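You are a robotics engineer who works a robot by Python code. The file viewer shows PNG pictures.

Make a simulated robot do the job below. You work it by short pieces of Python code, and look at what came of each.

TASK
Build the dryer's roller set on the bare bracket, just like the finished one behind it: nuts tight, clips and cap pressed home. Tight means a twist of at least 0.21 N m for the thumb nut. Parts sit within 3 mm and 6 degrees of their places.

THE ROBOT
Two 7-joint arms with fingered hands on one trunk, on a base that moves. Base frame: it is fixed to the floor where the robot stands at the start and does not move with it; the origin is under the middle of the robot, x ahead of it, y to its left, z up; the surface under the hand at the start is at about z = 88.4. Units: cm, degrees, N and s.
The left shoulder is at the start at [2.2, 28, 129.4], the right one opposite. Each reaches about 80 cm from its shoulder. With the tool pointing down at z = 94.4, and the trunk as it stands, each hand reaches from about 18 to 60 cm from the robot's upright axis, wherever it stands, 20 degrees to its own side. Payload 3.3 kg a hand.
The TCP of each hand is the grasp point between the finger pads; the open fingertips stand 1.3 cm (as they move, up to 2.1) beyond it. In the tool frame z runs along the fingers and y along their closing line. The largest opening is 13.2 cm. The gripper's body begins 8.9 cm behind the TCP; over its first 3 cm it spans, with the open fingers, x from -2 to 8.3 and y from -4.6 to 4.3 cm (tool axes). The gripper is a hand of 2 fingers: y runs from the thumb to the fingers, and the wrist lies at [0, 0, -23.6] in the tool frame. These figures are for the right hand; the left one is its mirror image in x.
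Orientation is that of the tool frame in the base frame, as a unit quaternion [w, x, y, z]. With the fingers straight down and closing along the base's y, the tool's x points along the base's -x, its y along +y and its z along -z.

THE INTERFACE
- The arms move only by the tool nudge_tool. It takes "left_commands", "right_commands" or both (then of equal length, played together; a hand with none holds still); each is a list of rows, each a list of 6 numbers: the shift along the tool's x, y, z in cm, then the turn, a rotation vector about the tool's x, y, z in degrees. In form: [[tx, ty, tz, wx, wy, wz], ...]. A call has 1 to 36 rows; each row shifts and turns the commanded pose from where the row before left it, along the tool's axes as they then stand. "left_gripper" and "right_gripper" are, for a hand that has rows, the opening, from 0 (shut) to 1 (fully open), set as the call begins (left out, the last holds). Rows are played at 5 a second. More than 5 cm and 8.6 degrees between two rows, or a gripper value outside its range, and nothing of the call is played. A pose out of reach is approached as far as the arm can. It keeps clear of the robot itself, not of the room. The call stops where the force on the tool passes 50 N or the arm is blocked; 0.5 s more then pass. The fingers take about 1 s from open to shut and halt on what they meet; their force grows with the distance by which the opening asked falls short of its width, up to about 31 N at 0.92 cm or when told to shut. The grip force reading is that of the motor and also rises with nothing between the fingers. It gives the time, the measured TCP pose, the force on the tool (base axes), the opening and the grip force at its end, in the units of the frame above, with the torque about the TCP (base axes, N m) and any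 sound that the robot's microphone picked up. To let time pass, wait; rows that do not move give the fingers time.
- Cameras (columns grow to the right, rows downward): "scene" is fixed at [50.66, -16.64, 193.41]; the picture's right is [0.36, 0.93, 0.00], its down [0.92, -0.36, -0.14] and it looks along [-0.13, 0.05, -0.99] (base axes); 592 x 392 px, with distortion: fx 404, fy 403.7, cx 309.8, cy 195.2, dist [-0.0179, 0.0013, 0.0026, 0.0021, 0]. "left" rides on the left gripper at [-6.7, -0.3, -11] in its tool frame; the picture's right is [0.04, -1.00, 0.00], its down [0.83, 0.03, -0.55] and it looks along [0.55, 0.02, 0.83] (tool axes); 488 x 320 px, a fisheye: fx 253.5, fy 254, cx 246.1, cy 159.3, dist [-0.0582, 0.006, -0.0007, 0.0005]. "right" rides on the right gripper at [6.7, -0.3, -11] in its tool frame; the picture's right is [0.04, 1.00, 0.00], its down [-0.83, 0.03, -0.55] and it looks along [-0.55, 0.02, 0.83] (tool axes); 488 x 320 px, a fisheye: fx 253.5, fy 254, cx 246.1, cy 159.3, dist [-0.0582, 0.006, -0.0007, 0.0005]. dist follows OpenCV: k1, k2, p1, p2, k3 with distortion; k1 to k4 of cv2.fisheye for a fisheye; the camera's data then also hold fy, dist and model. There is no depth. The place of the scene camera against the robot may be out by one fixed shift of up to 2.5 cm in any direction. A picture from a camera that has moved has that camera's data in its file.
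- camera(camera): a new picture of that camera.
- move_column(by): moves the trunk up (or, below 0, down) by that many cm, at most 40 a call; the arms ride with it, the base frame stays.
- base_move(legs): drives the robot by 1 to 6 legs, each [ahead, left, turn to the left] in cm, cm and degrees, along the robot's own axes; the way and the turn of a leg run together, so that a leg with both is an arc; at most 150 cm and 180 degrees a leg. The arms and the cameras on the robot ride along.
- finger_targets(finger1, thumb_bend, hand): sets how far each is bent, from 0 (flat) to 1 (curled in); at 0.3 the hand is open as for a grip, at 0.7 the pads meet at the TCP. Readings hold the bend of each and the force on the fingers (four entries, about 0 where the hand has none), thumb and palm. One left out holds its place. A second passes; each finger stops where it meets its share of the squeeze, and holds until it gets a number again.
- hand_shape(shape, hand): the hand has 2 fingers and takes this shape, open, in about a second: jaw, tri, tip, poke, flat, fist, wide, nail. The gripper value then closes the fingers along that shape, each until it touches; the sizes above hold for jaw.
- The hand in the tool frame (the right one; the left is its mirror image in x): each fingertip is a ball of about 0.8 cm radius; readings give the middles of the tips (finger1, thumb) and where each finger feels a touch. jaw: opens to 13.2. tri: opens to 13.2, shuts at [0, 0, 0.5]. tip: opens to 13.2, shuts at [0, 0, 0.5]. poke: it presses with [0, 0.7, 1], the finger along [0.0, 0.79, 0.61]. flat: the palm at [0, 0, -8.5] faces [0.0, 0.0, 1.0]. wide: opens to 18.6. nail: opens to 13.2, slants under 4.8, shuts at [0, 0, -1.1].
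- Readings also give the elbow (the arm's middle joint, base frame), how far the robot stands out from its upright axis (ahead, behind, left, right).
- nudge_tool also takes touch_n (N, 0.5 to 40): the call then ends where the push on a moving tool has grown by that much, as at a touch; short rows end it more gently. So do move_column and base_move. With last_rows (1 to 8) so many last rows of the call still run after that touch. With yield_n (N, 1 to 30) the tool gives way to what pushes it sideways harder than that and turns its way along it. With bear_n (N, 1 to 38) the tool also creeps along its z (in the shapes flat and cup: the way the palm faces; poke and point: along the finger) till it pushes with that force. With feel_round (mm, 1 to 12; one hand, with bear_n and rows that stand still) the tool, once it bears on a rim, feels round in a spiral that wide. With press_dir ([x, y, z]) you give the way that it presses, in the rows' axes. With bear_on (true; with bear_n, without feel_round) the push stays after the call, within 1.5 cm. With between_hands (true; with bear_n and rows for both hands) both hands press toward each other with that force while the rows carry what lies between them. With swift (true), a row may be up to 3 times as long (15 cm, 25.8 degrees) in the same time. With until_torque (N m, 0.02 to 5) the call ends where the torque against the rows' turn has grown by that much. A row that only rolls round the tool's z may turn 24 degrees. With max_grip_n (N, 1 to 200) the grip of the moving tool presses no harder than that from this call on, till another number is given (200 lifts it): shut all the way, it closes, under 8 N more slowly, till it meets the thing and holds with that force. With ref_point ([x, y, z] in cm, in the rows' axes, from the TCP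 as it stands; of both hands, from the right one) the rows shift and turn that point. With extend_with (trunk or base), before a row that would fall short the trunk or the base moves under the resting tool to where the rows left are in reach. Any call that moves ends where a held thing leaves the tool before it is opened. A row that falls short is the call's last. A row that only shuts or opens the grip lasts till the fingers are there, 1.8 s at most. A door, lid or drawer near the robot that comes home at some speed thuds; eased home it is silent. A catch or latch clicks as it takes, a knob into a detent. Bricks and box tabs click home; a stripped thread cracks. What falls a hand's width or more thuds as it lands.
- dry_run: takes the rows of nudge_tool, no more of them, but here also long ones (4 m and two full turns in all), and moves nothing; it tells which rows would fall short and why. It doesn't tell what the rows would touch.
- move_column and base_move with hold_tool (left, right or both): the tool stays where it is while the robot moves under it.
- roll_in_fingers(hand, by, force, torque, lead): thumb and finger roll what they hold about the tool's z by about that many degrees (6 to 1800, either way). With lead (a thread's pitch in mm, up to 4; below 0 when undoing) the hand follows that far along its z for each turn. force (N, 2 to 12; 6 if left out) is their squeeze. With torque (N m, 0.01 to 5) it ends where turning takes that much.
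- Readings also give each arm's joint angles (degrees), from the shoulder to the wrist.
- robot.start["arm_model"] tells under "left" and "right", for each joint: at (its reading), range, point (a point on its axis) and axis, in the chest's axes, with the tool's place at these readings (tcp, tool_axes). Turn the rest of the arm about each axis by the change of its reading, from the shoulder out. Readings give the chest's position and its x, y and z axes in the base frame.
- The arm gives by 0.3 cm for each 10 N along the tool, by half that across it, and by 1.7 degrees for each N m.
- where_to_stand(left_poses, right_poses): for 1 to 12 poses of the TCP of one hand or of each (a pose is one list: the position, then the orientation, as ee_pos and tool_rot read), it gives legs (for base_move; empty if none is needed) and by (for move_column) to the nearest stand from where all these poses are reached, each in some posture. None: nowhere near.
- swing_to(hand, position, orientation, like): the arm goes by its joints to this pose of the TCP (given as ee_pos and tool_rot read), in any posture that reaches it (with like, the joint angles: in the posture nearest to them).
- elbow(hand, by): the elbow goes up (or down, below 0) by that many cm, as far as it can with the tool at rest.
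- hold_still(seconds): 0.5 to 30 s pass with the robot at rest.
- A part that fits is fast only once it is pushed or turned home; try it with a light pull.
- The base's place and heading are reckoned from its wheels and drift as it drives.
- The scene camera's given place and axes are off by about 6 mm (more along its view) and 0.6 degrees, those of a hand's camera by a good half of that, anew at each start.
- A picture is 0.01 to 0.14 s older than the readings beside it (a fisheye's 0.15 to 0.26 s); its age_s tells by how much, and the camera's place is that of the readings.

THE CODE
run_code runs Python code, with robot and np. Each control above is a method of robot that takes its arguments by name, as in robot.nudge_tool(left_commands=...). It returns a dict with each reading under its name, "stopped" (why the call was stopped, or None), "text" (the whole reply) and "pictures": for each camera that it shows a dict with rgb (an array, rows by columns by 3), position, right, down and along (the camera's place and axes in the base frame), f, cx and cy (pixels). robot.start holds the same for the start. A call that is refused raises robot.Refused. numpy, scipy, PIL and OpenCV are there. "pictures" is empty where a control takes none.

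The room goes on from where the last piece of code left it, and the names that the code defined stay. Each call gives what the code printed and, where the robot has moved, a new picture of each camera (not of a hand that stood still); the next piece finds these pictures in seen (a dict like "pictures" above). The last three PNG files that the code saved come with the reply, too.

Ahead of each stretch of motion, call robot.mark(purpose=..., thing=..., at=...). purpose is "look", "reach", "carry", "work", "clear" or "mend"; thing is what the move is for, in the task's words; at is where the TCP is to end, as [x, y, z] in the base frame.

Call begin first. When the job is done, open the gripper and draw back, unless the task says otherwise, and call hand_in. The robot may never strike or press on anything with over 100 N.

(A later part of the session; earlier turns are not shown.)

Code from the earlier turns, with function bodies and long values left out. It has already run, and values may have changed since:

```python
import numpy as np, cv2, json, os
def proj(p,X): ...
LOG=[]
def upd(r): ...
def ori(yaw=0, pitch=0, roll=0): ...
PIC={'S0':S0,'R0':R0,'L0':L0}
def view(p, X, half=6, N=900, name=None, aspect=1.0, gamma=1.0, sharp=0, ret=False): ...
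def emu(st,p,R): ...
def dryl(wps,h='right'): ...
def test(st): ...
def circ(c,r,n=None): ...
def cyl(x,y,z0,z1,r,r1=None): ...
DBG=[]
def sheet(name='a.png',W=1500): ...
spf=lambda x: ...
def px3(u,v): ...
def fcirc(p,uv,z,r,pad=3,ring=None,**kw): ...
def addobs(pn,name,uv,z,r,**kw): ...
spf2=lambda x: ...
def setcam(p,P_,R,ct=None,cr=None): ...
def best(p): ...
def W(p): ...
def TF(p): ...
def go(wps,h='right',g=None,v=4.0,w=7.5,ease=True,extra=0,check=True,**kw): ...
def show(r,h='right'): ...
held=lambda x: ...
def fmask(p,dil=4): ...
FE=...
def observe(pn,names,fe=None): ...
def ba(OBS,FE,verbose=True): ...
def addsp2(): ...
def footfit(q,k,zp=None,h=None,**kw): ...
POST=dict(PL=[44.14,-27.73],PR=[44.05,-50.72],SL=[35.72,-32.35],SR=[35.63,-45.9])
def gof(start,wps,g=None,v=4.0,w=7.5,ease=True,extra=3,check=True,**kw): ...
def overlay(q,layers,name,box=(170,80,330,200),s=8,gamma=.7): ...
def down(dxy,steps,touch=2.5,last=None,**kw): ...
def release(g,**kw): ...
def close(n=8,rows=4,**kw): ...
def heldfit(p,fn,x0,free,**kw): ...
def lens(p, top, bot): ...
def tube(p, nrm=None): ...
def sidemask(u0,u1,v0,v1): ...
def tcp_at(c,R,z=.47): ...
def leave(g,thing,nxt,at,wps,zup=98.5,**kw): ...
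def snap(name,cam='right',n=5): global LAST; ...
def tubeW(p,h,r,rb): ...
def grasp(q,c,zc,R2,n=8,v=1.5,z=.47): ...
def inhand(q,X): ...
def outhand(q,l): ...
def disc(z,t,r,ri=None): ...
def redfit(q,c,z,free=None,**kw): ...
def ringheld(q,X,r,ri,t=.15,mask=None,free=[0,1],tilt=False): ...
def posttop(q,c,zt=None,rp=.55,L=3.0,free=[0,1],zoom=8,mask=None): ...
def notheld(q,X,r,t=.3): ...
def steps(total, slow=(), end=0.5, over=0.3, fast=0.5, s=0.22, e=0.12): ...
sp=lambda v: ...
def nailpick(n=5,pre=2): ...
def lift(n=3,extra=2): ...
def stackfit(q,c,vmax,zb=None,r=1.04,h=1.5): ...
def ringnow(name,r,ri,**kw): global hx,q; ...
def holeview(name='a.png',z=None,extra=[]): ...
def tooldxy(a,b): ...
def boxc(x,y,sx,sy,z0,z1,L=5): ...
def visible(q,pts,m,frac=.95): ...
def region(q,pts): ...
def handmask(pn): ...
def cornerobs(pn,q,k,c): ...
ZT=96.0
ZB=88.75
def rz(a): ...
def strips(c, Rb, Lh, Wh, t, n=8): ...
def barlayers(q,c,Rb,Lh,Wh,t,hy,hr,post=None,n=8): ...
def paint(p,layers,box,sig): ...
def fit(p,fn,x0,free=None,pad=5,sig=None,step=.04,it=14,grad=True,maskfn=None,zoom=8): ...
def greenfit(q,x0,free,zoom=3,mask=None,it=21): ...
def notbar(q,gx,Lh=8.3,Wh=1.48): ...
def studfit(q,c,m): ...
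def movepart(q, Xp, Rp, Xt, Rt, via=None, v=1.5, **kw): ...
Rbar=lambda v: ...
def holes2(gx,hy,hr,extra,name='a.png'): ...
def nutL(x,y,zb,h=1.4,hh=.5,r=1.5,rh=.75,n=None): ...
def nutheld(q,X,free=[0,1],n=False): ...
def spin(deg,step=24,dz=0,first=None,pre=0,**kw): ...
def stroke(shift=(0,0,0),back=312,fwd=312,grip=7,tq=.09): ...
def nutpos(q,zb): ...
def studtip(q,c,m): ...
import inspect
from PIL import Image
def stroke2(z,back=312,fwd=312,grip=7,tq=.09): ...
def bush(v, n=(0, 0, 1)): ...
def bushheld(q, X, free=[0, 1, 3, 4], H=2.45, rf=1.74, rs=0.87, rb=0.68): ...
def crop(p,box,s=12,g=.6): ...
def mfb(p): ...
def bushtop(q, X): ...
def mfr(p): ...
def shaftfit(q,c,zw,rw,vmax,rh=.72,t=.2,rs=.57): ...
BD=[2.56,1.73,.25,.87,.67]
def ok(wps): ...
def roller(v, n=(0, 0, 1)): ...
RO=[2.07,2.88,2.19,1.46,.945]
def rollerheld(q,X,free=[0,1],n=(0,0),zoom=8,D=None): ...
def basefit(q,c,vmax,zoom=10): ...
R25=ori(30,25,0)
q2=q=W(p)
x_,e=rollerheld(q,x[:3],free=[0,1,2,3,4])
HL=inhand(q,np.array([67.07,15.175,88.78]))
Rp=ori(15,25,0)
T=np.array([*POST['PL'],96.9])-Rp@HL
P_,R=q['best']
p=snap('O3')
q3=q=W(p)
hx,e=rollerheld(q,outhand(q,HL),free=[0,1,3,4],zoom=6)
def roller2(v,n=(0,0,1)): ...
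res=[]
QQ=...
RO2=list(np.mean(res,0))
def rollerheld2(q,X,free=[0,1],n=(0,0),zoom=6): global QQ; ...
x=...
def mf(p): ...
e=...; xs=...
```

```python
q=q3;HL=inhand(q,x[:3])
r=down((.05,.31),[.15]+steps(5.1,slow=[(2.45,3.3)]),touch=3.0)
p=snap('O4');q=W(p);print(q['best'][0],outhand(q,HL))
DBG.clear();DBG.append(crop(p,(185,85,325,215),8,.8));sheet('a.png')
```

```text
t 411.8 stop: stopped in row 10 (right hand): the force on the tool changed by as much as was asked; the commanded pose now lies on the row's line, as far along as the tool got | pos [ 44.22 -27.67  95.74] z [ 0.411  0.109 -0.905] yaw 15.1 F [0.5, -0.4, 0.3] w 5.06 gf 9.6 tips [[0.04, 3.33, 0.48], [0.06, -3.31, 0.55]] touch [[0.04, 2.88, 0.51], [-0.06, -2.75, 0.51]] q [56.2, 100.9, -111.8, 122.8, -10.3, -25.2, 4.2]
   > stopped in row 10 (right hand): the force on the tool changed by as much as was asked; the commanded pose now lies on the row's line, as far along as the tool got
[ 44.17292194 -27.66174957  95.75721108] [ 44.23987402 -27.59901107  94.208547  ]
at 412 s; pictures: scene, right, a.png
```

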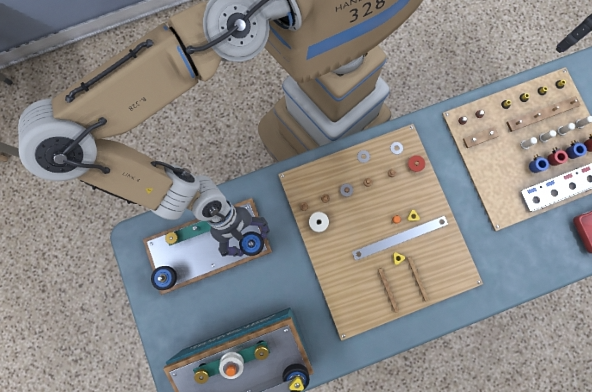

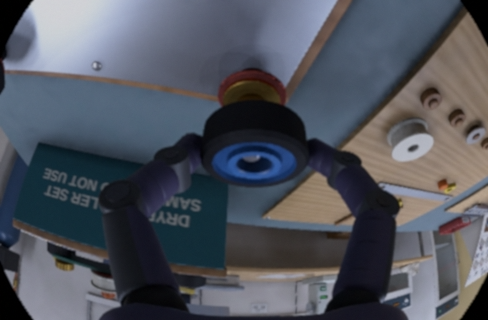

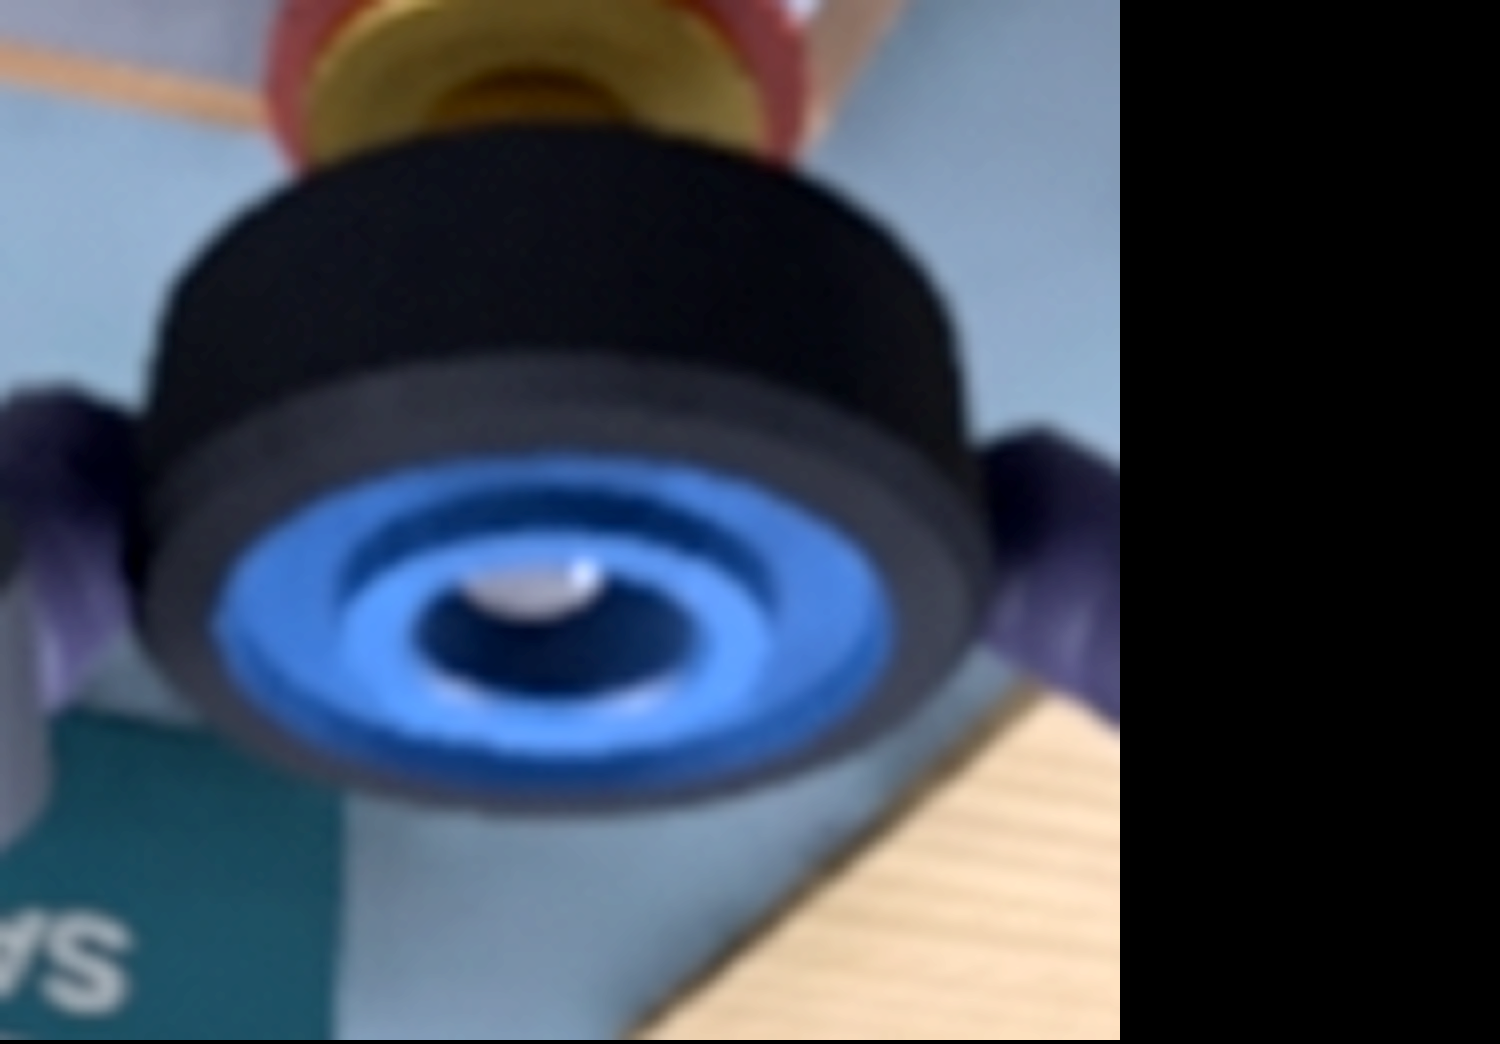

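```python
DBG.clear()
hx,e=rollerheld2(q,outhand(q,HL),free=[0,1,2,3,4],zoom=7);print(hx,e,outhand(q,HL))
def mf(p):
    mm=np.ones((320,488),np.uint8);cv2.fillConvexPoly(mm,cv2.convexHull(np.round(proj(p,roller([hx[0],hx[1],hx[2],RO[0],RO[1]+.1,2,1,.5])[0])).astype(np.int32)),0);return mm>0
xs,e=fit(q,lambda v:[cyl(v[0],v[1],91.23,91.43,2.15)]+bush([v[2],v[3],91.43,*BD])[:3],[44.14,-27.7,44.14,-27.7],pad=3,maskfn=mf,it=21,step=.03,zoom=9);print(xs,e)
DBG.append(overlay(q,[circ((*xs[2:],ZT),.36),circ((*xs[2:],ZT-.3),.57),circ((hx[0],hx[1],hx[2]+2.1),.95)],None,box=(230,140,280,180),s=14))
sheet('a.png')
```

```text
[ 44.28  -27.577  94.199   0.002   0.005] 27.0 [ 44.23987402 -27.59901107  94.208547  ]
[ 44.273 -27.754  44.265 -27.826] 20.7
at 412 s; pictures: a.png
```

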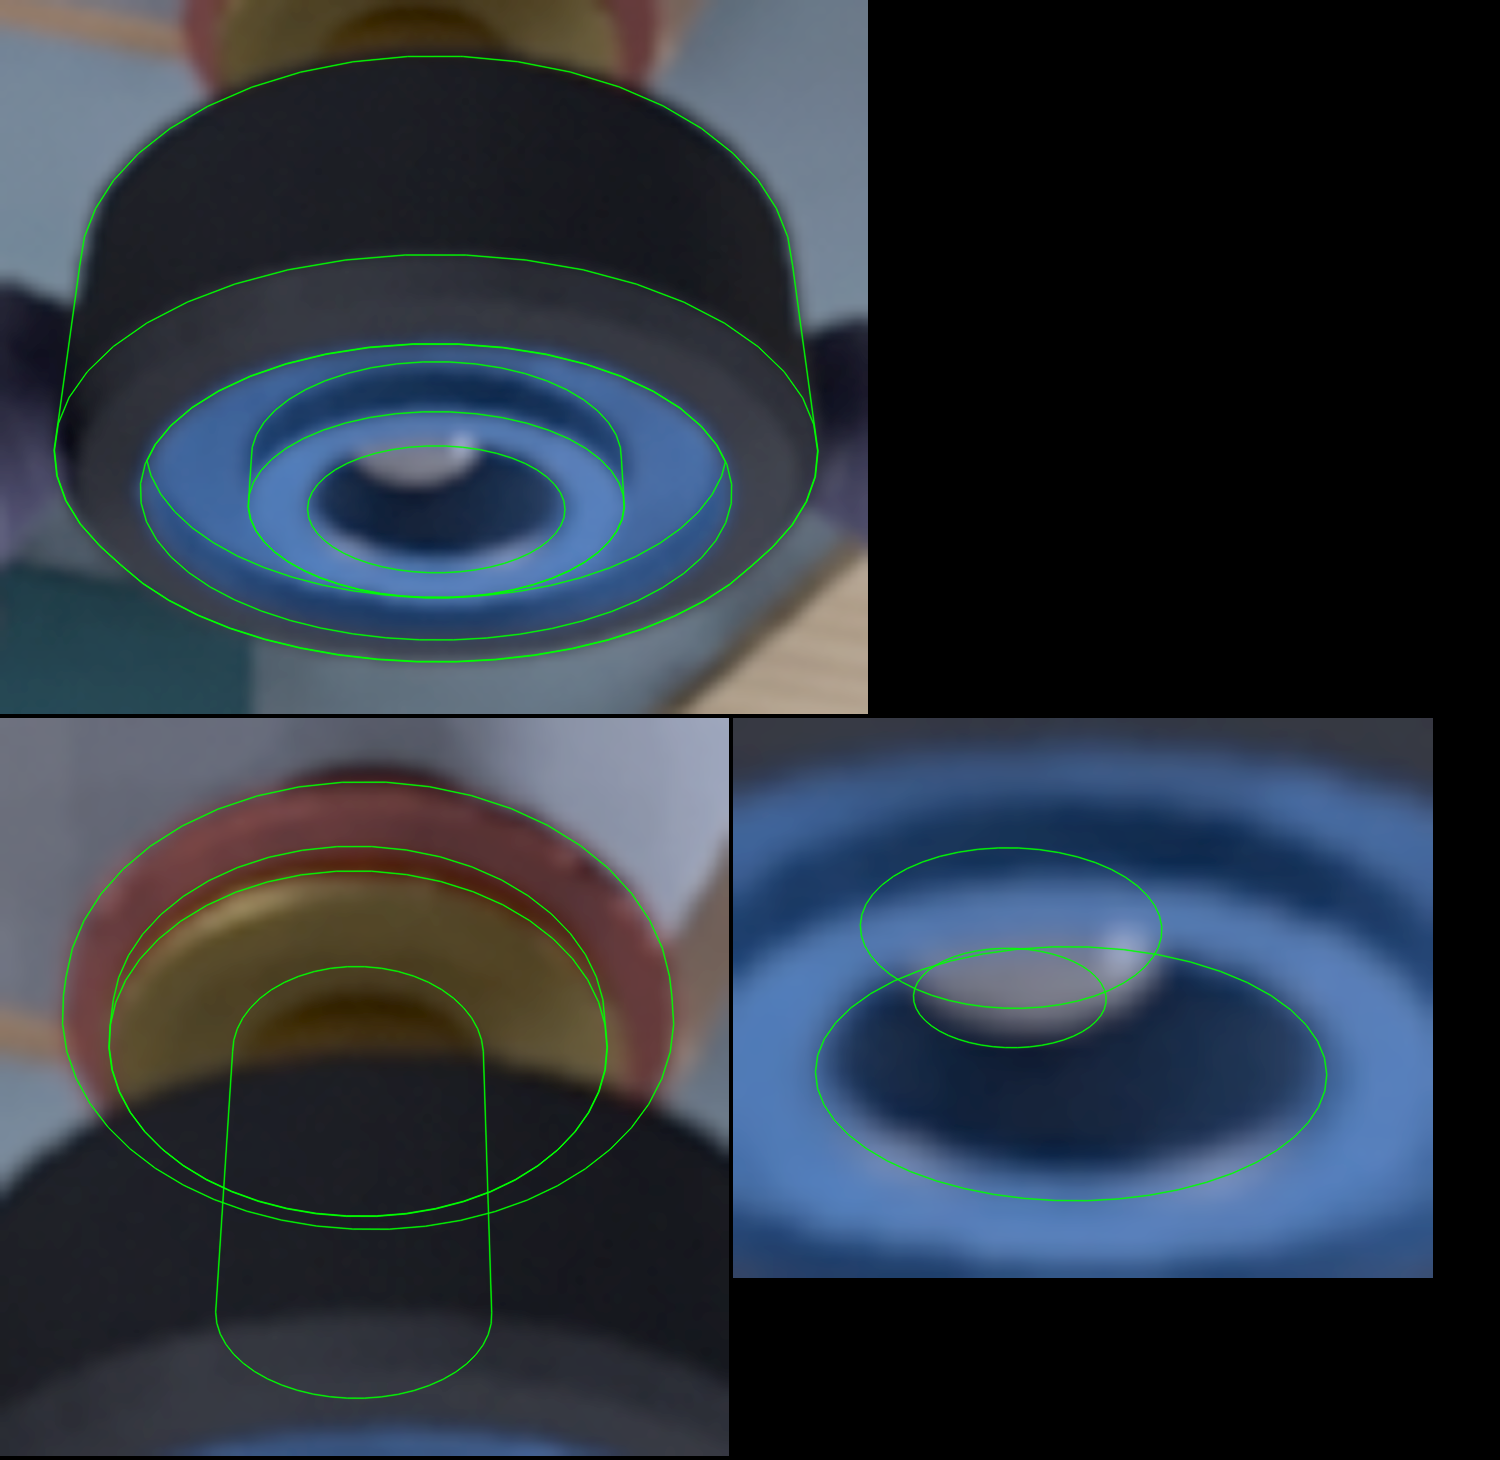

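```python
r=down((0.0,-.19),[-.03,0.02]+steps(2.45,slow=[(0,.5)]),touch=3.0)
p=snap('O5');q=W(p);print(q['best'][0],outhand(q,HL))
DBG.clear();DBG.append(crop(p,(185,85,325,215),8,.8));sheet('a.png')
```

```text
t 415.0 stop: stopped in row 13 (right hand): the force on the tool changed by as much as was asked; the commanded pose now lies on the row's line, as far along as the tool got | pos [ 44.34 -27.79  93.43] z [ 0.411  0.109 -0.905] yaw 15.1 F [-1.0, -0.1, 0.2] w 5.06 gf 10.0 tips [[0.04, 3.33, 0.48], [0.06, -3.31, 0.55]] touch [[0.05, 2.85, 0.53], [0.02, -2.73, 0.49]] q [54.0, 96.8, -114.8, 118.7, -4.3, -24.8, 3.0]
   > stopped in row 13 (right hand): the force on the tool changed by as much as was asked; the commanded pose now lies on the row's line, as far along as the tool got
[ 44.28473333 -27.82502603  93.45830539] [ 44.35072018 -27.76307895  91.90956803]
at 415 s; pictures: scene, right, a.png
```

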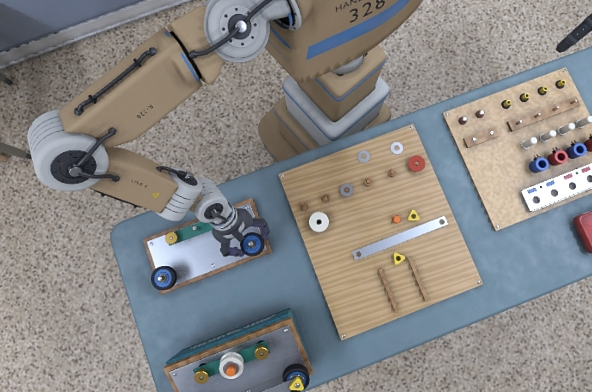

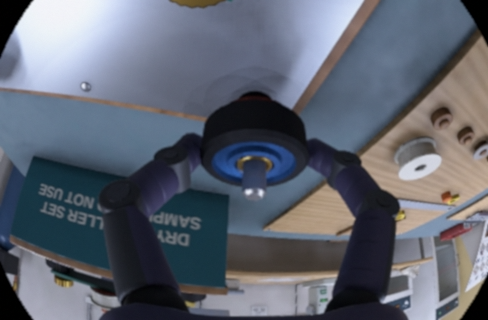

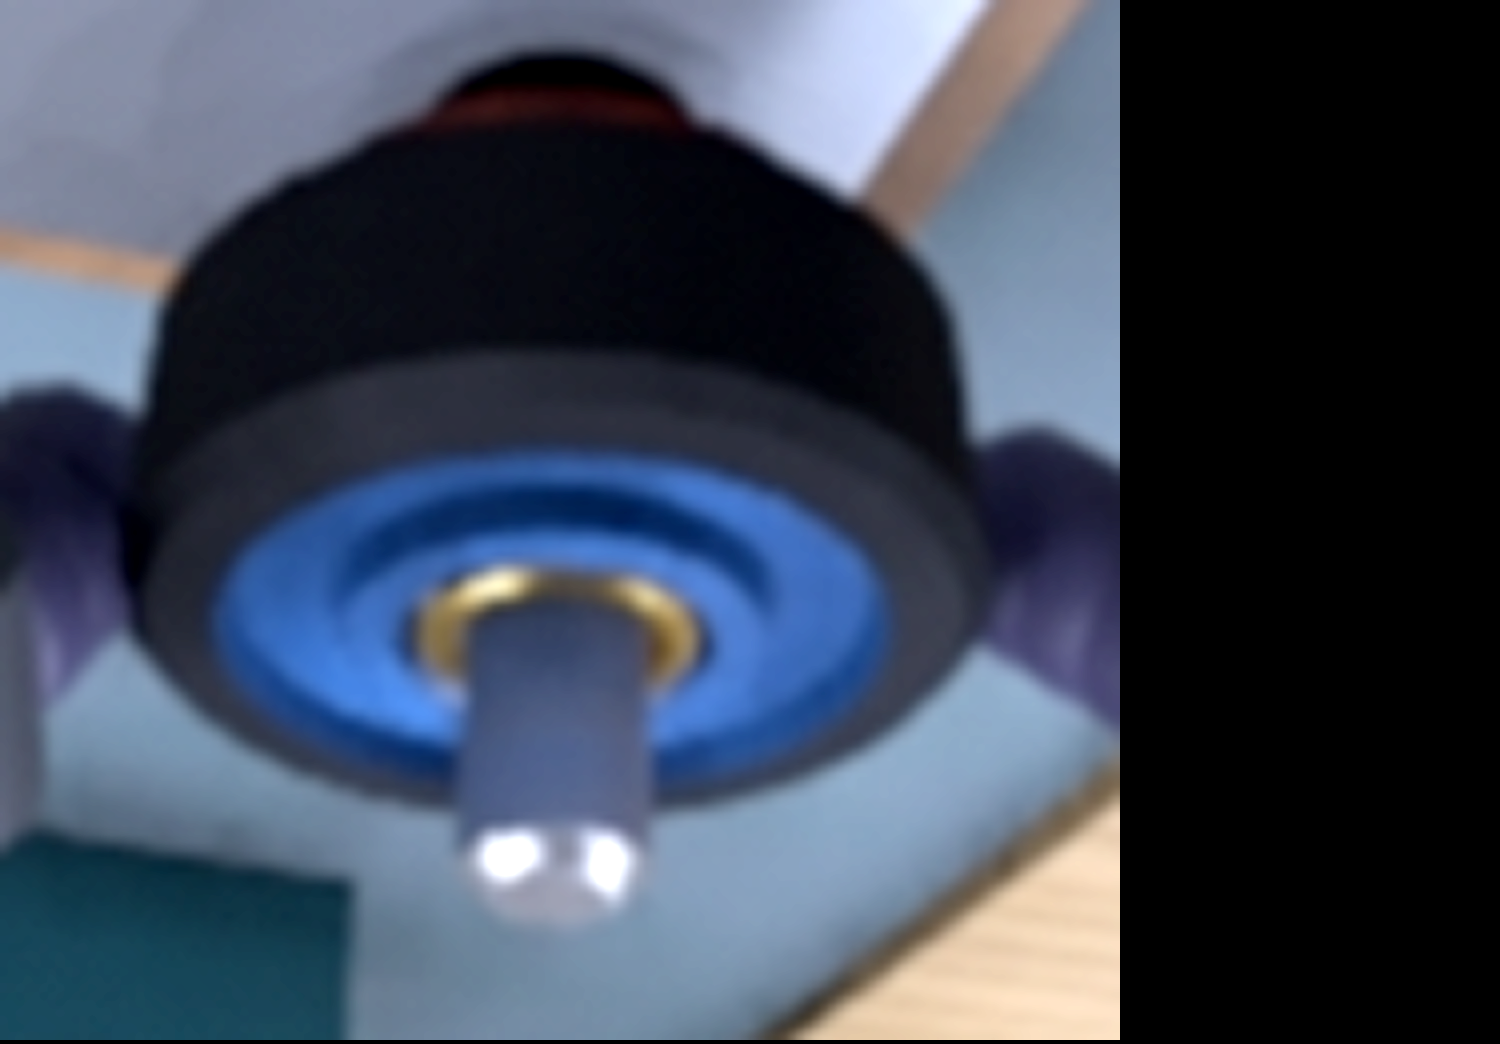

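```python
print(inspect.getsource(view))
for k,p_ in PIC.items():
    try:
        uv=proj(p_,np.array([[70,-40,108]]))[0];d=np.linalg.norm(np.array(p_['position'])-[70,-40,108])
        if 0<uv[0]<488 and 0<uv[1]<320 and p_['position'][2]>112: print(k,np.round(p_['position'],1),np.round(uv),round(d),p_['model'])
    except Exception as e: print(k,e)
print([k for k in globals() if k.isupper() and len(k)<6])
```

```text
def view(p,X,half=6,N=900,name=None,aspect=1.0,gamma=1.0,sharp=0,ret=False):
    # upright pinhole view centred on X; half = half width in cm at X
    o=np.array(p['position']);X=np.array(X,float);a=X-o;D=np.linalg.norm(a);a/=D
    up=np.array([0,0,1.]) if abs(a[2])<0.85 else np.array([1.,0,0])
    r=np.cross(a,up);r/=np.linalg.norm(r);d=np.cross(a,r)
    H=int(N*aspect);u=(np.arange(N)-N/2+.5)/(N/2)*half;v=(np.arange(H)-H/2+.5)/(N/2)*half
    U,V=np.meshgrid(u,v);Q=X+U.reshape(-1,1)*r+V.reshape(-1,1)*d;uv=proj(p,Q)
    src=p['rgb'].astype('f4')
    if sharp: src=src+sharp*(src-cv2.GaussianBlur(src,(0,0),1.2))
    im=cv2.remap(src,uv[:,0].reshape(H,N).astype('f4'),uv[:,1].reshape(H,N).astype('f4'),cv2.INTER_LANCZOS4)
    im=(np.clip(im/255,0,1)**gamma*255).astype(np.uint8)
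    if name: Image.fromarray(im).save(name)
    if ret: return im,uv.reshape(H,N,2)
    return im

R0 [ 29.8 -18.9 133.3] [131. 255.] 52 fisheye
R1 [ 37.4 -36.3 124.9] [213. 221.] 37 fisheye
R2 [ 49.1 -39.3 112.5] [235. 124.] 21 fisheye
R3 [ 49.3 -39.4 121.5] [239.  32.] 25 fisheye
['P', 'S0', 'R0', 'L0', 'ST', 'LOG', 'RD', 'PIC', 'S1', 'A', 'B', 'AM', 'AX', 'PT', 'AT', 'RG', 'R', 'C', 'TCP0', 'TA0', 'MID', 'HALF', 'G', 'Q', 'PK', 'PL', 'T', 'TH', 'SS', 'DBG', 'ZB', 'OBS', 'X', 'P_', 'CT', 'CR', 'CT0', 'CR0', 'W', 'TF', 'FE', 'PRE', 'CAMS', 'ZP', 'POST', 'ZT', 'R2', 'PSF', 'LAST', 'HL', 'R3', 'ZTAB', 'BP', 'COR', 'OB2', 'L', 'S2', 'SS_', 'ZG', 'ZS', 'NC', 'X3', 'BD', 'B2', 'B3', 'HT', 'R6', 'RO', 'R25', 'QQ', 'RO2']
at 415 s; pictures: none, as the robot has not moved
```

```python
Image.fromarray(np.vstack([cv2.resize(PIC[k]['rgb'],None,fx=2.6,fy=2.6,interpolation=cv2.INTER_CUBIC) for k in('R2','R3')])).save('a.png')
```

```text
at 415 s; pictures: a.png
```

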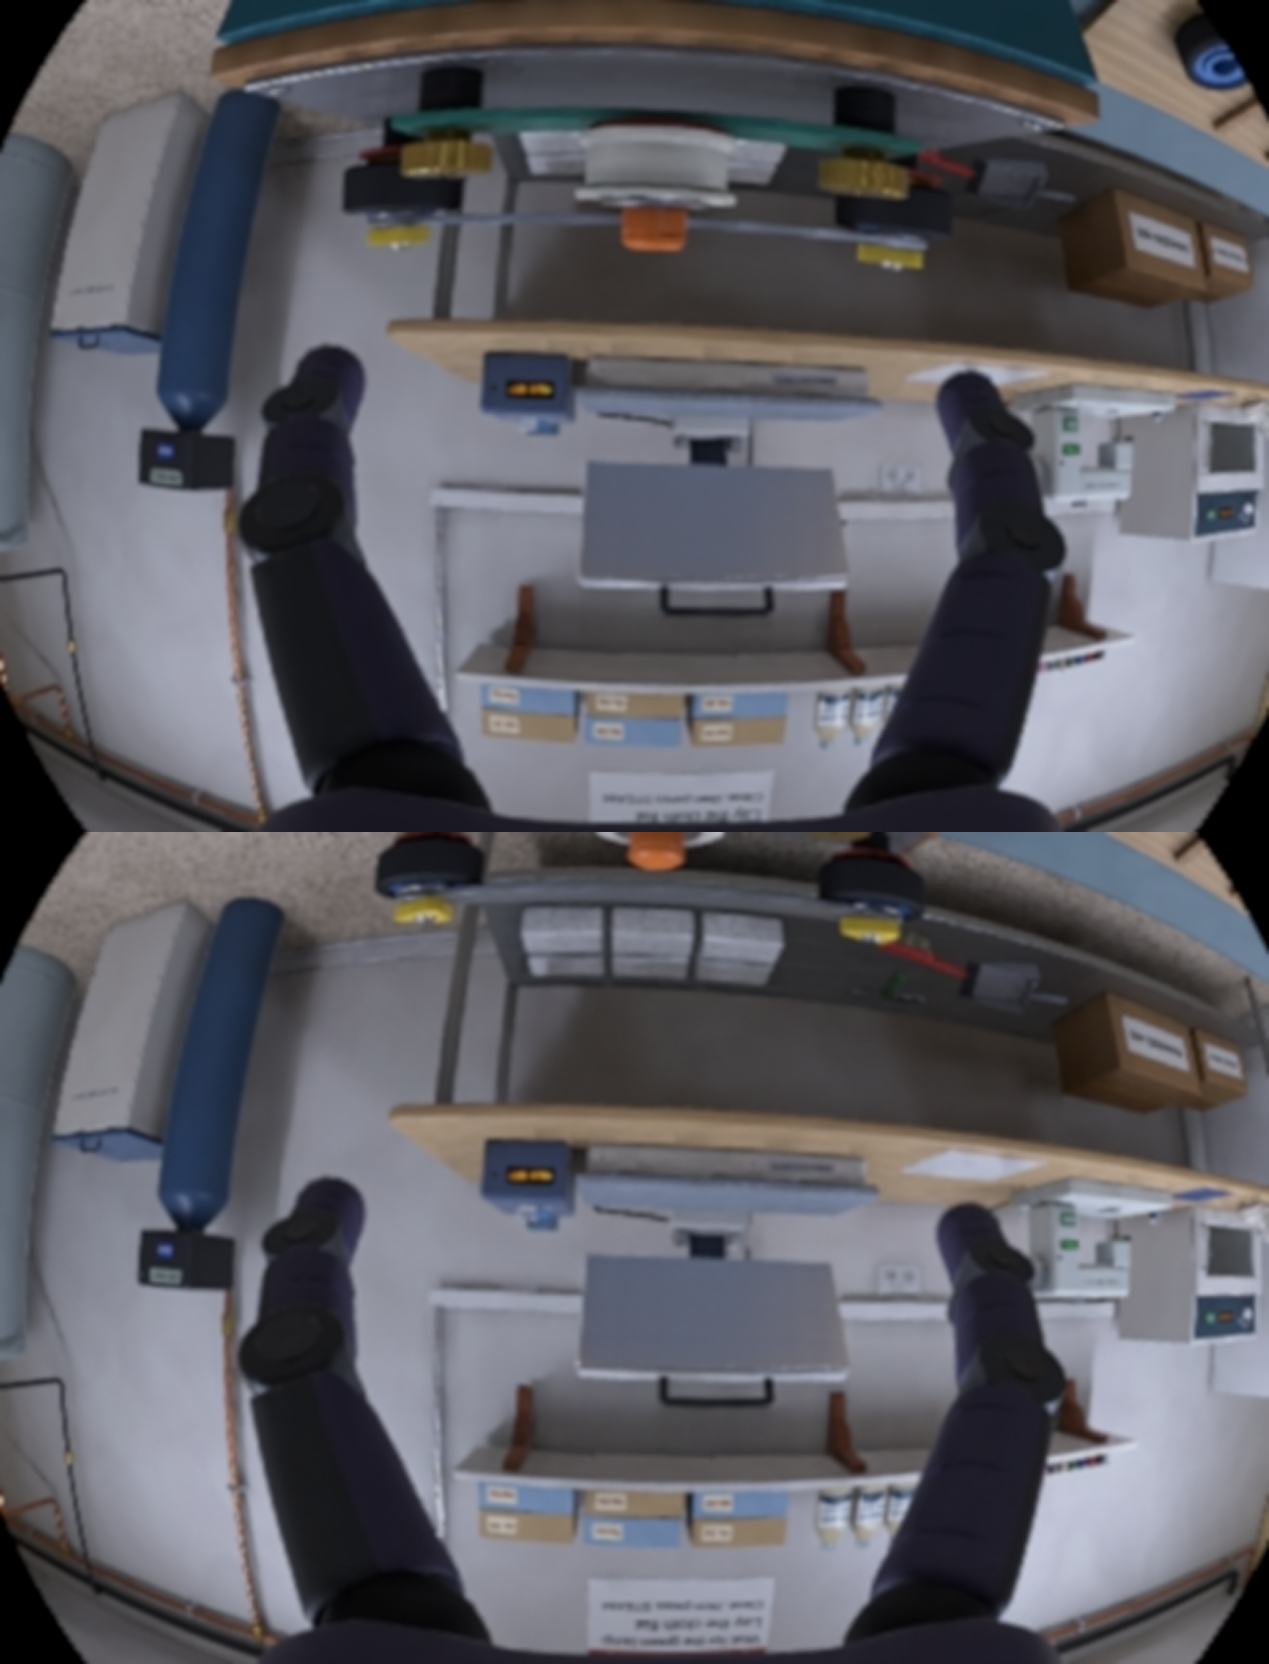

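```python
DBG.clear()
for k,b in(('R2',(125,45,190,105)),('R2',(310,50,375,110)),('R3',(138,0,203,42)),('R3',(303,0,368,48))):
    DBG.append(crop(PIC[k],b,11,.6)[::-1,::-1].copy())
sheet('a.png')
```

```text
at 415 s; pictures: a.png
```

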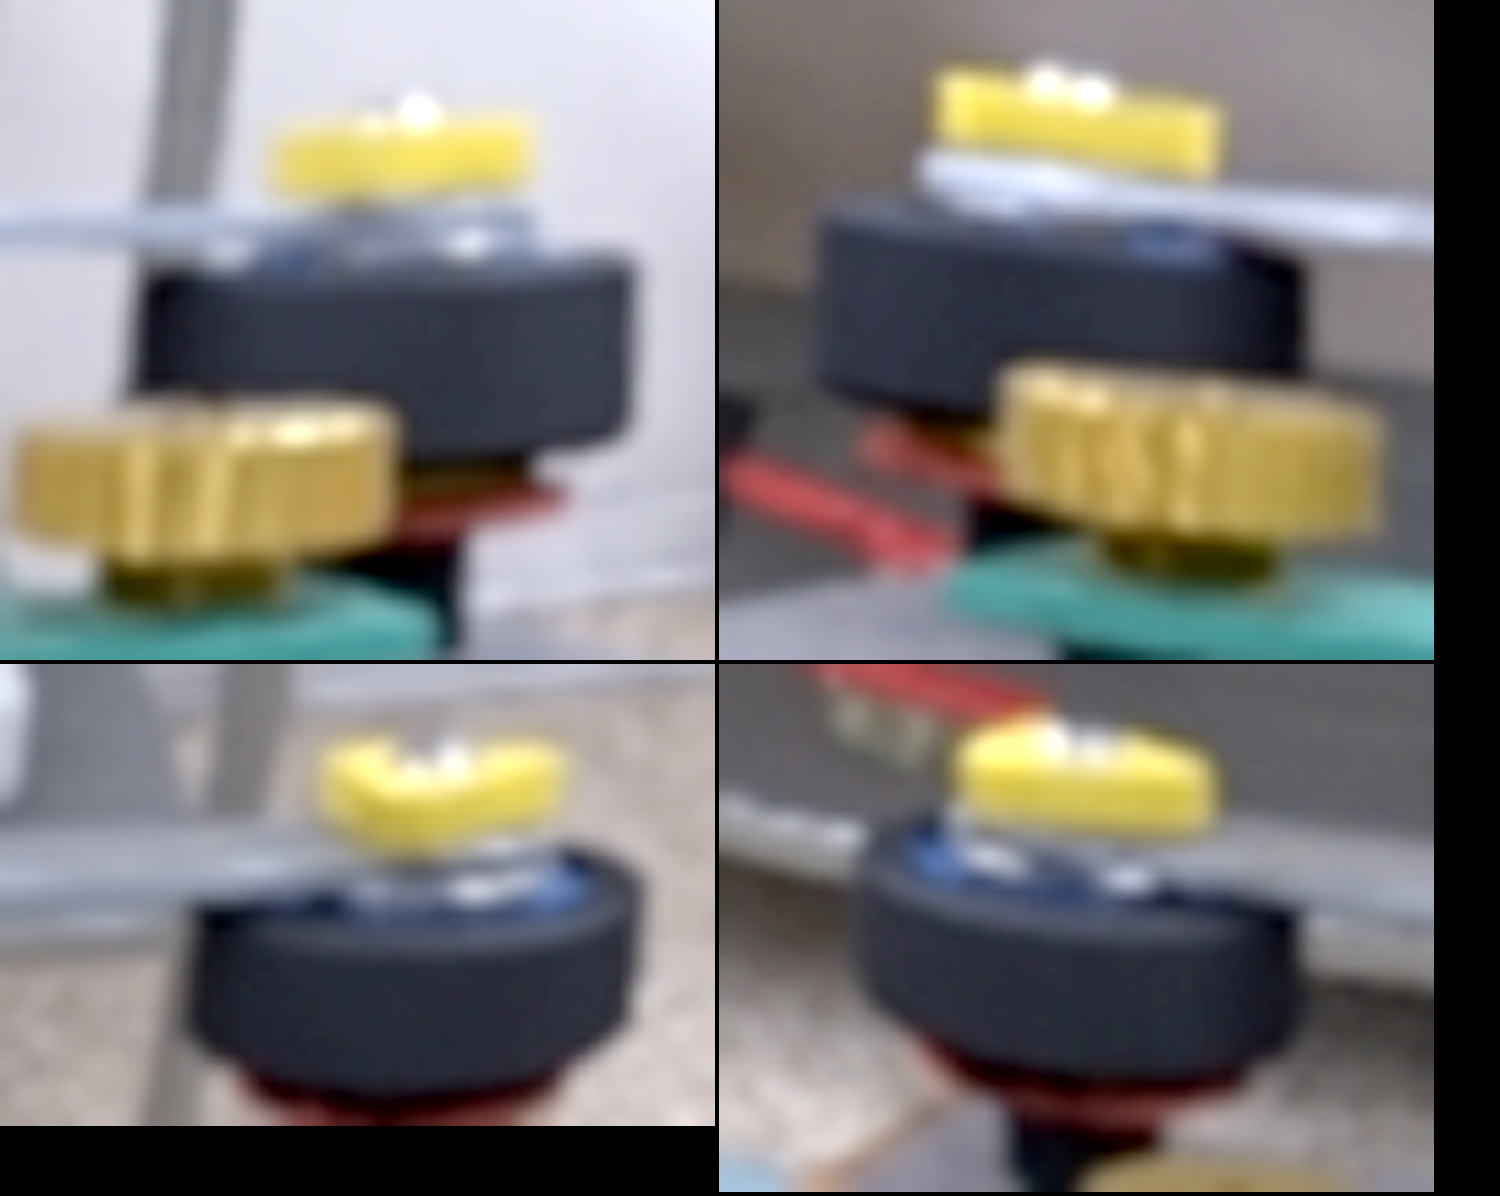

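```python
for l in LOG:
    t=l.get('time')
    if t and 95<t<145:
        print(t,(l.get('stopped') or '')[:18],l.get('right_shape'),l.get('right_ee_pos'),l.get('right_force'),l.get('right_width'),l.get('right_grasp_force'),l.get('right_fingertips'),l.get('right_touch'))
print(list(PIC.keys()));print({k:np.round(v[:4],2) for k,v in FE.items() if k in('r3','w0','w1','w2','pul','c1','c2')})
```

```text
98.0  nail [44.24, -27.41, 100.02] [0.4, 0.6, -0.2] 3.75 5.9 [[0.0, 2.66, -1.13], [0.05, -2.7, -1.07]] [[-0.1, 2.12, -1.1], [0.11, -2.13, -1.12]]
102.1 stopped in row 18  nail [44.29, -27.65, 93.4] [0.1, -0.4, -0.2] 1.56 0.1 [[0.07, 1.38, -1.06], [0.02, -1.75, -1.05]] None
104.3  nail [51.64, -28.13, 90.5] [-1.2, 0.1, 0.2] 4.85 0.1 [[-0.01, 3.25, -1.1], [0.03, -3.22, -1.05]] None
107.3 stopped in row 12  nail [51.91, -27.9, 87.74] [0.1, -0.3, -0.4] 4.85 0.1 [[-0.01, 3.25, -1.1], [0.03, -3.29, -1.06]] None
107.9  nail [51.94, -27.88, 87.69] [0.2, -0.6, 4.7] 4.85 0.0 [[-0.01, 3.25, -1.1], [0.01, -3.27, -1.25]] [[-0.05, 2.78, -0.24], [-0.03, -2.89, -0.25]]
108.8  nail [51.91, -27.86, 87.76] [-0.2, -0.6, 2.4] 3.7 5.0 [[-0.03, 2.67, -1.06], [0.03, -2.61, -1.08]] [[-0.02, 2.14, -0.5], [0.0, -2.07, -0.47]]
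110.3  nail [51.94, -27.87, 89.89] [0.5, -0.6, 0.6] 3.55 5.0 [[-0.04, 2.53, -1.16], [0.03, -2.72, -1.2]] [[-0.19, 2.11, -0.4], [0.22, -2.11, -0.42]]
112.0  nail [46.82, -27.71, 97.03] [-0.9, -0.1, -0.2] 3.55 5.1 [[-0.04, 2.53, -1.16], [0.03, -2.72, -1.2]] [[-0.24, 2.14, -0.43], [0.24, -2.08, -0.4]]
113.5  nail [44.37, -27.65, 95.88] [-0.2, -0.7, 0.4] 3.55 4.8 [[-0.04, 2.53, -1.16], [0.03, -2.72, -1.2]] [[-0.25, 2.14, -0.35], [0.13, -2.14, -0.4]]
115.6 stopped in row 8 ( nail [44.4, -27.76, 95.36] [0.7, 0.6, -0.2] 3.53 5.0 [[-0.04, 2.53, -1.16], [0.03, -2.61, -1.11]] [[-0.01, 2.03, -0.37], [-0.03, -2.15, -0.49]]
117.7  nail [44.18, -27.62, 94.65] [-0.4, -0.6, 0.0] 3.49 4.6 [[-0.04, 2.53, -1.16], [0.03, -2.61, -1.11]] [[-0.01, 2.12, -0.49], [0.05, -2.13, -0.43]]
120.6 stopped in row 10  nail [44.22, -27.7, 91.12] [0.1, -0.4, 0.0] 3.5 4.7 [[-0.04, 2.53, -1.16], [0.03, -2.61, -1.11]] [[0.01, 2.08, -0.42], [-0.03, -2.12, -0.41]]
121.7  nail [44.23, -27.7, 91.12] [-0.2, 0.5, 0.1] 4.87 0.1 [[-0.06, 3.19, -1.16], [0.01, -3.18, -1.13]] None
125.9  nail [40.05, 12.14, 90.82] [0.0, -0.3, 0.1] 4.87 0.0 [[-0.06, 3.19, -1.16], [0.01, -3.18, -1.13]] None
127.2  nail [40.23, 12.38, 89.23] [0.0, -0.5, 0.2] 4.87 0.1 [[-0.06, 3.19, -1.16], [0.01, -3.18, -1.13]] None
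128.6  nail [40.27, 12.35, 89.37] [-0.3, -0.1, 2.0] 3.71 4.9 [[-0.05, 2.56, -1.17], [0.07, -2.75, -1.25]] [[-0.23, 2.1, -0.44], [0.41, -2.26, -0.48]]
129.7  nail [40.19, 12.25, 91.56] [0.6, -0.5, -0.3] 3.67 5.2 [[-0.05, 2.56, -1.17], [0.02, -2.59, -1.13]] [[-0.33, 2.13, -0.41], [0.4, -2.1, -0.48]]
135.1  nail [46.14, -49.24, 97.51] [0.0, 0.7, -0.2] 3.57 4.9 [[-0.07, 2.55, -1.08], [0.01, -2.54, -1.17]] [[-0.28, 2.09, -0.42], [-0.1, -2.11, -0.38]]
136.7  nail [43.96, -50.68, 95.98] [-0.4, 0.0, 0.2] 3.57 5.0 [[-0.07, 2.55, -1.08], [0.01, -2.54, -1.17]] [[-0.31, 2.08, -0.41], [-0.15, -2.05, -0.41]]
138.7 stopped in row 7 ( nail [43.91, -50.62, 95.45] [0.3, -0.4, 0.2] 3.61 5.2 [[-0.07, 2.55, -1.08], [-0.06, -2.71, -1.21]] [[0.09, 2.1, -0.39], [0.08, -2.02, -0.32]]
143.2 stopped in row 18  nail [43.72, -50.65, 91.12] [0.3, -0.1, 1.7] 3.56 4.8 [[-0.07, 2.55, -1.08], [0.14, -2.73, -1.13]] [[0.03, 2.13, -0.42], [-0.13, -2.14, -0.48]]
144.3  nail [43.73, -50.65, 91.08] [0.0, -0.2, -0.6] 4.86 0.1 [[-0.02, 3.14, -1.09], [-0.08, -3.32, -1.13]] None
['S0', 'R0', 'L0', 'R1', 'R2', 'S1', 'R3', 'A1', 'A2', 'A2b', 'A3', 'A4', 'A5', 'B1', 'B2', 'B3', 'B4', 'C1', 'C2', 'C3', 'C4', 'C5', 'D1', 'D2', 'D3', 'D4', 'E1', 'E2', 'E3', 'E4', 'F1', 'F2', 'F3', 'F4', 'F5', 'G1', 'G2', 'G3', 'G4', 'G5', 'G6', 'G7', 'G8', 'G9', 'H1', 'H2', 'H3', 'H4', 'H5', 'H6', 'H7', 'H8', 'S2', 'I1', 'I2', 'I3', 'I4', 'I5', 'I6', 'J1', 'J2', 'J3', 'J4', 'J5', 'J6', 'J7', 'J8', 'J9', 'J10', 'J11', 'J12', 'K1', 'K2', 'K3', 'K4', 'K5', 'K6', 'K7', 'K8a', 'K8', 'K9', 'K10', 'K11', 'K12', 'K13', 'K14', 'K15', 'L1', 'L2', 'L3', 'L4', 'M1', 'M2', 'M3', 'M4', 'N1', 'N2', 'N3', 'N4', 'O1', 'O2', 'O3', 'O4', 'O5']
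{'pul': array([ 44.98, -10.42,  90.8 ,   2.5 ]), 'r3': array([40.05, 19.2 , 89.66,  2.16]), 'w0': array([39.95, -0.49, 89.46,  1.62]), 'w1': array([33.14,  7.15, 88.76,  1.62]), 'w2': array([34.22, 16.1 , 88.86,  1.62]), 'c1': array([52.44, 12.81, 89.52,  0.58]), 'c2': array([60.78,  4.91, 89.56,  0.58])}
at 415 s; pictures: none, as the robot has not moved
```

```python
P_,R=q['best'];R90=ori(90,0,0)
for yaw in(90,70):
    Rr=ori(yaw,0,0)
    print(yaw,ok([(np.r_[P_[:2],98.5],R),([42,0,97],ori(yaw*.7,5,0)),([40.05,19.2,91.3],Rr),([40.05,19.2,89.1],Rr),([38,-10,98.5],Rr),([35.6,-39.1,97],Rr),([35.6,-39.1,91],Rr),([35.6,-39.1,97],Rr),([45,-10.4,97],Rr),([45,-10.4,88.7],Rr)]))
def rot90ok(): pass
print(np.degrees([np.arctan2(-TF(PIC[k])[1][0,1],TF(PIC[k])[1][1,1]) for k in('H1','H2','H5','I1','I5')]))
```

```text
90 every row is in reach
70 every row is in reach
Traceback (most recent call last):
  File "code128", line 6, in <module>
    print(np.degrees([np.arctan2(-TF(PIC[k])[1][0,1],TF(PIC[k])[1][1,1]) for k in('H1','H2','H5','I1','I5')]))
                                  ~~~~~~~~~~^^^
KeyError: 1
at 415 s; pictures: scene
```

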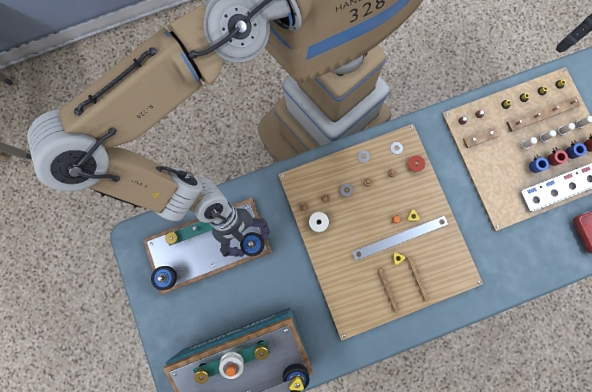

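```python
P_,R=q['best']
robot.mark(purpose='clear',thing='second roller',at=[float(P_[0]),float(P_[1]),99.0]);release(7.6/13.2)
r=gof((P_,R),[(np.r_[P_[:2],99.0],R)],extra=0)
robot.mark(purpose='reach',thing='red washer',at=[40.05,19.2,89.15])
r=upd(robot.hand_shape(shape='nail',hand='right'));show(r)
R80=ori(80,0,0)
r=go([([41,6,96],ori(65,5,0)),([40.05,19.2,91.2],R80)],g=4.8/13.2,extra=3)
p=snap('P1');q=W(p);print(q['best'][0])
DBG.clear();x,e=redfit(q,(40.05,19.2),89.62);print(x,e)
x_,e=fit(q,lambda v:[circ(v[:3],2.16)],[*x[:2],89.62],pad=3,maskfn=lambda p:fmask(p,2)&notheld(p,[*x[:2],89.62],1.2,0));print(x_,e)
sheet('a.png')
```

```text
t 416.3 stop: None | pos [ 44.05 -27.73  93.45] z [ 0.411  0.109 -0.905] yaw 15.1 F [-0.04, -0.23, 0.56] w 7.57 gf 0.1 tips [[0.01, 4.61, 0.52], [0.0, -4.63, 0.49]] touch None q [53.8, 96.7, -115.0, 118.7, -4.0, -24.9, 2.9]
t 417.2 stop: None | pos [ 44.05 -27.83  99.14] z [ 0.413  0.11  -0.904] yaw 15.1 F [0.4, 0.4, -0.3] w 7.57 gf 0.0 tips [[0.01, 4.61, 0.52], [0.0, -4.63, 0.49]] touch None q [56.6, 106.7, -104.3, 127.6, -19.1, -23.8, 7.3]
t 418.1 stop: None | pos [ 44.06 -27.84  99.1 ] z [ 0.411  0.109 -0.905] yaw 15.1 F [-0.3, 0.1, -1.0] w 12.57 gf 0.1 tips [[0.01, 7.38, 0.55], [0.06, -7.42, 0.52]] touch None q [56.6, 106.6, -104.4, 127.6, -19.0, -23.8, 7.2]
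t 422.3 stop: None | pos [40.15 19.09 90.96] z [-0.    -0.003 -1.   ] yaw 79.8 F [-0.01, -0.15, 0.0] w 4.9 gf 0.0 tips [[0.03, 3.19, -1.17], [0.01, -3.32, -1.1]] touch None q [75.0, -5.5, -109.9, 68.8, -67.6, -7.8, 15.5]
[40.08302077 19.12570681 90.94083691]
[40.116 18.982  2.169] 9.3
[40.113 18.952 89.672] 9.4
at 422 s; pictures: scene, right, a.png
```

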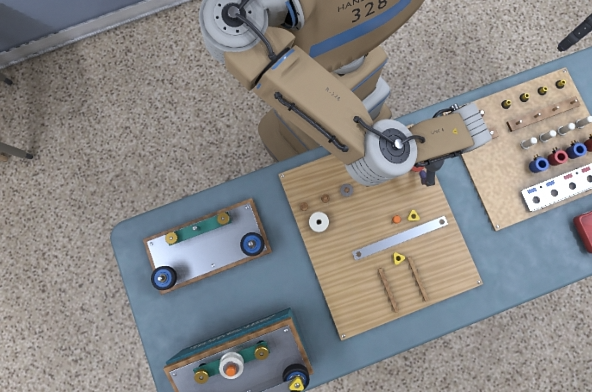

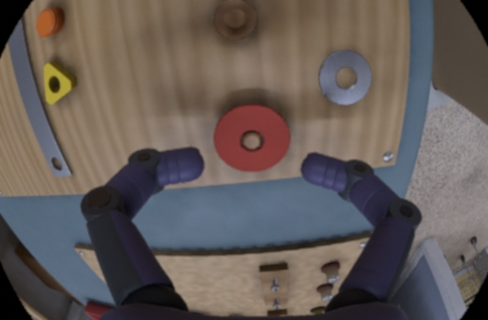

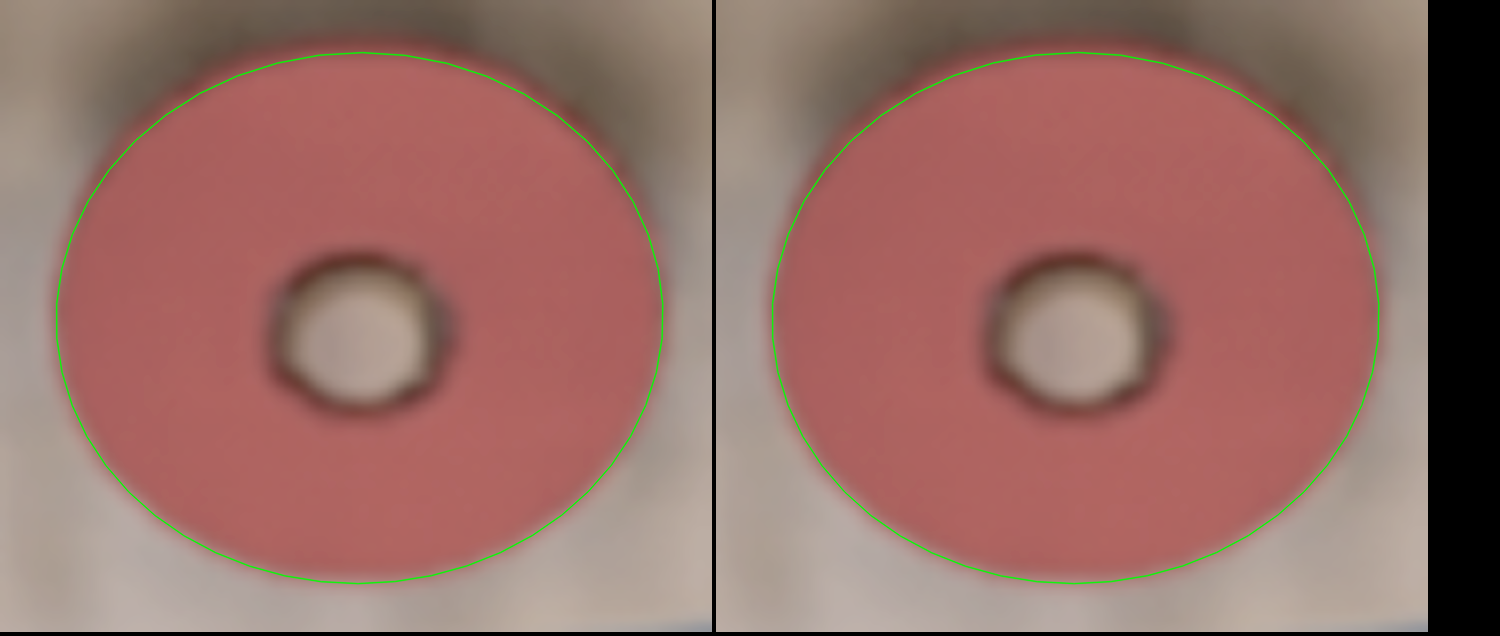

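```python
r=gof(q['best'],[([40.115,18.97,89.17],R80)],v=1.0,extra=2)
p=snap('P2');q=W(p);print(q['best'][0])
DBG.clear();x,e=fit(q,lambda v:[circ(v[:3],2.16)],[40.115,18.97,89.65],pad=3,maskfn=lambda p:sidemask(212,296,135,190)(p)&notheld(p,[40.115,18.97,89.65],1.2,0));print(x,e,inhand(q,x))
sheet('a.png')
```

```text
t 423.4 stop: None | pos [40.13 19.03 89.19] z [ 0.001 -0.002 -1.   ] yaw 79.9 F [-0.06, 0.11, 0.09] w 4.9 gf 0.1 tips [[0.03, 3.19, -1.17], [0.01, -3.32, -1.1]] touch None q [72.9, -6.2, -111.5, 65.4, -65.4, -8.0, 13.2]
[40.16503024 19.03922807 89.19774385]
[40.14  19.079 89.673] 6.9 [-0.03393684  0.03126362 -0.47533946]
at 423 s; pictures: scene, right, a.png
```

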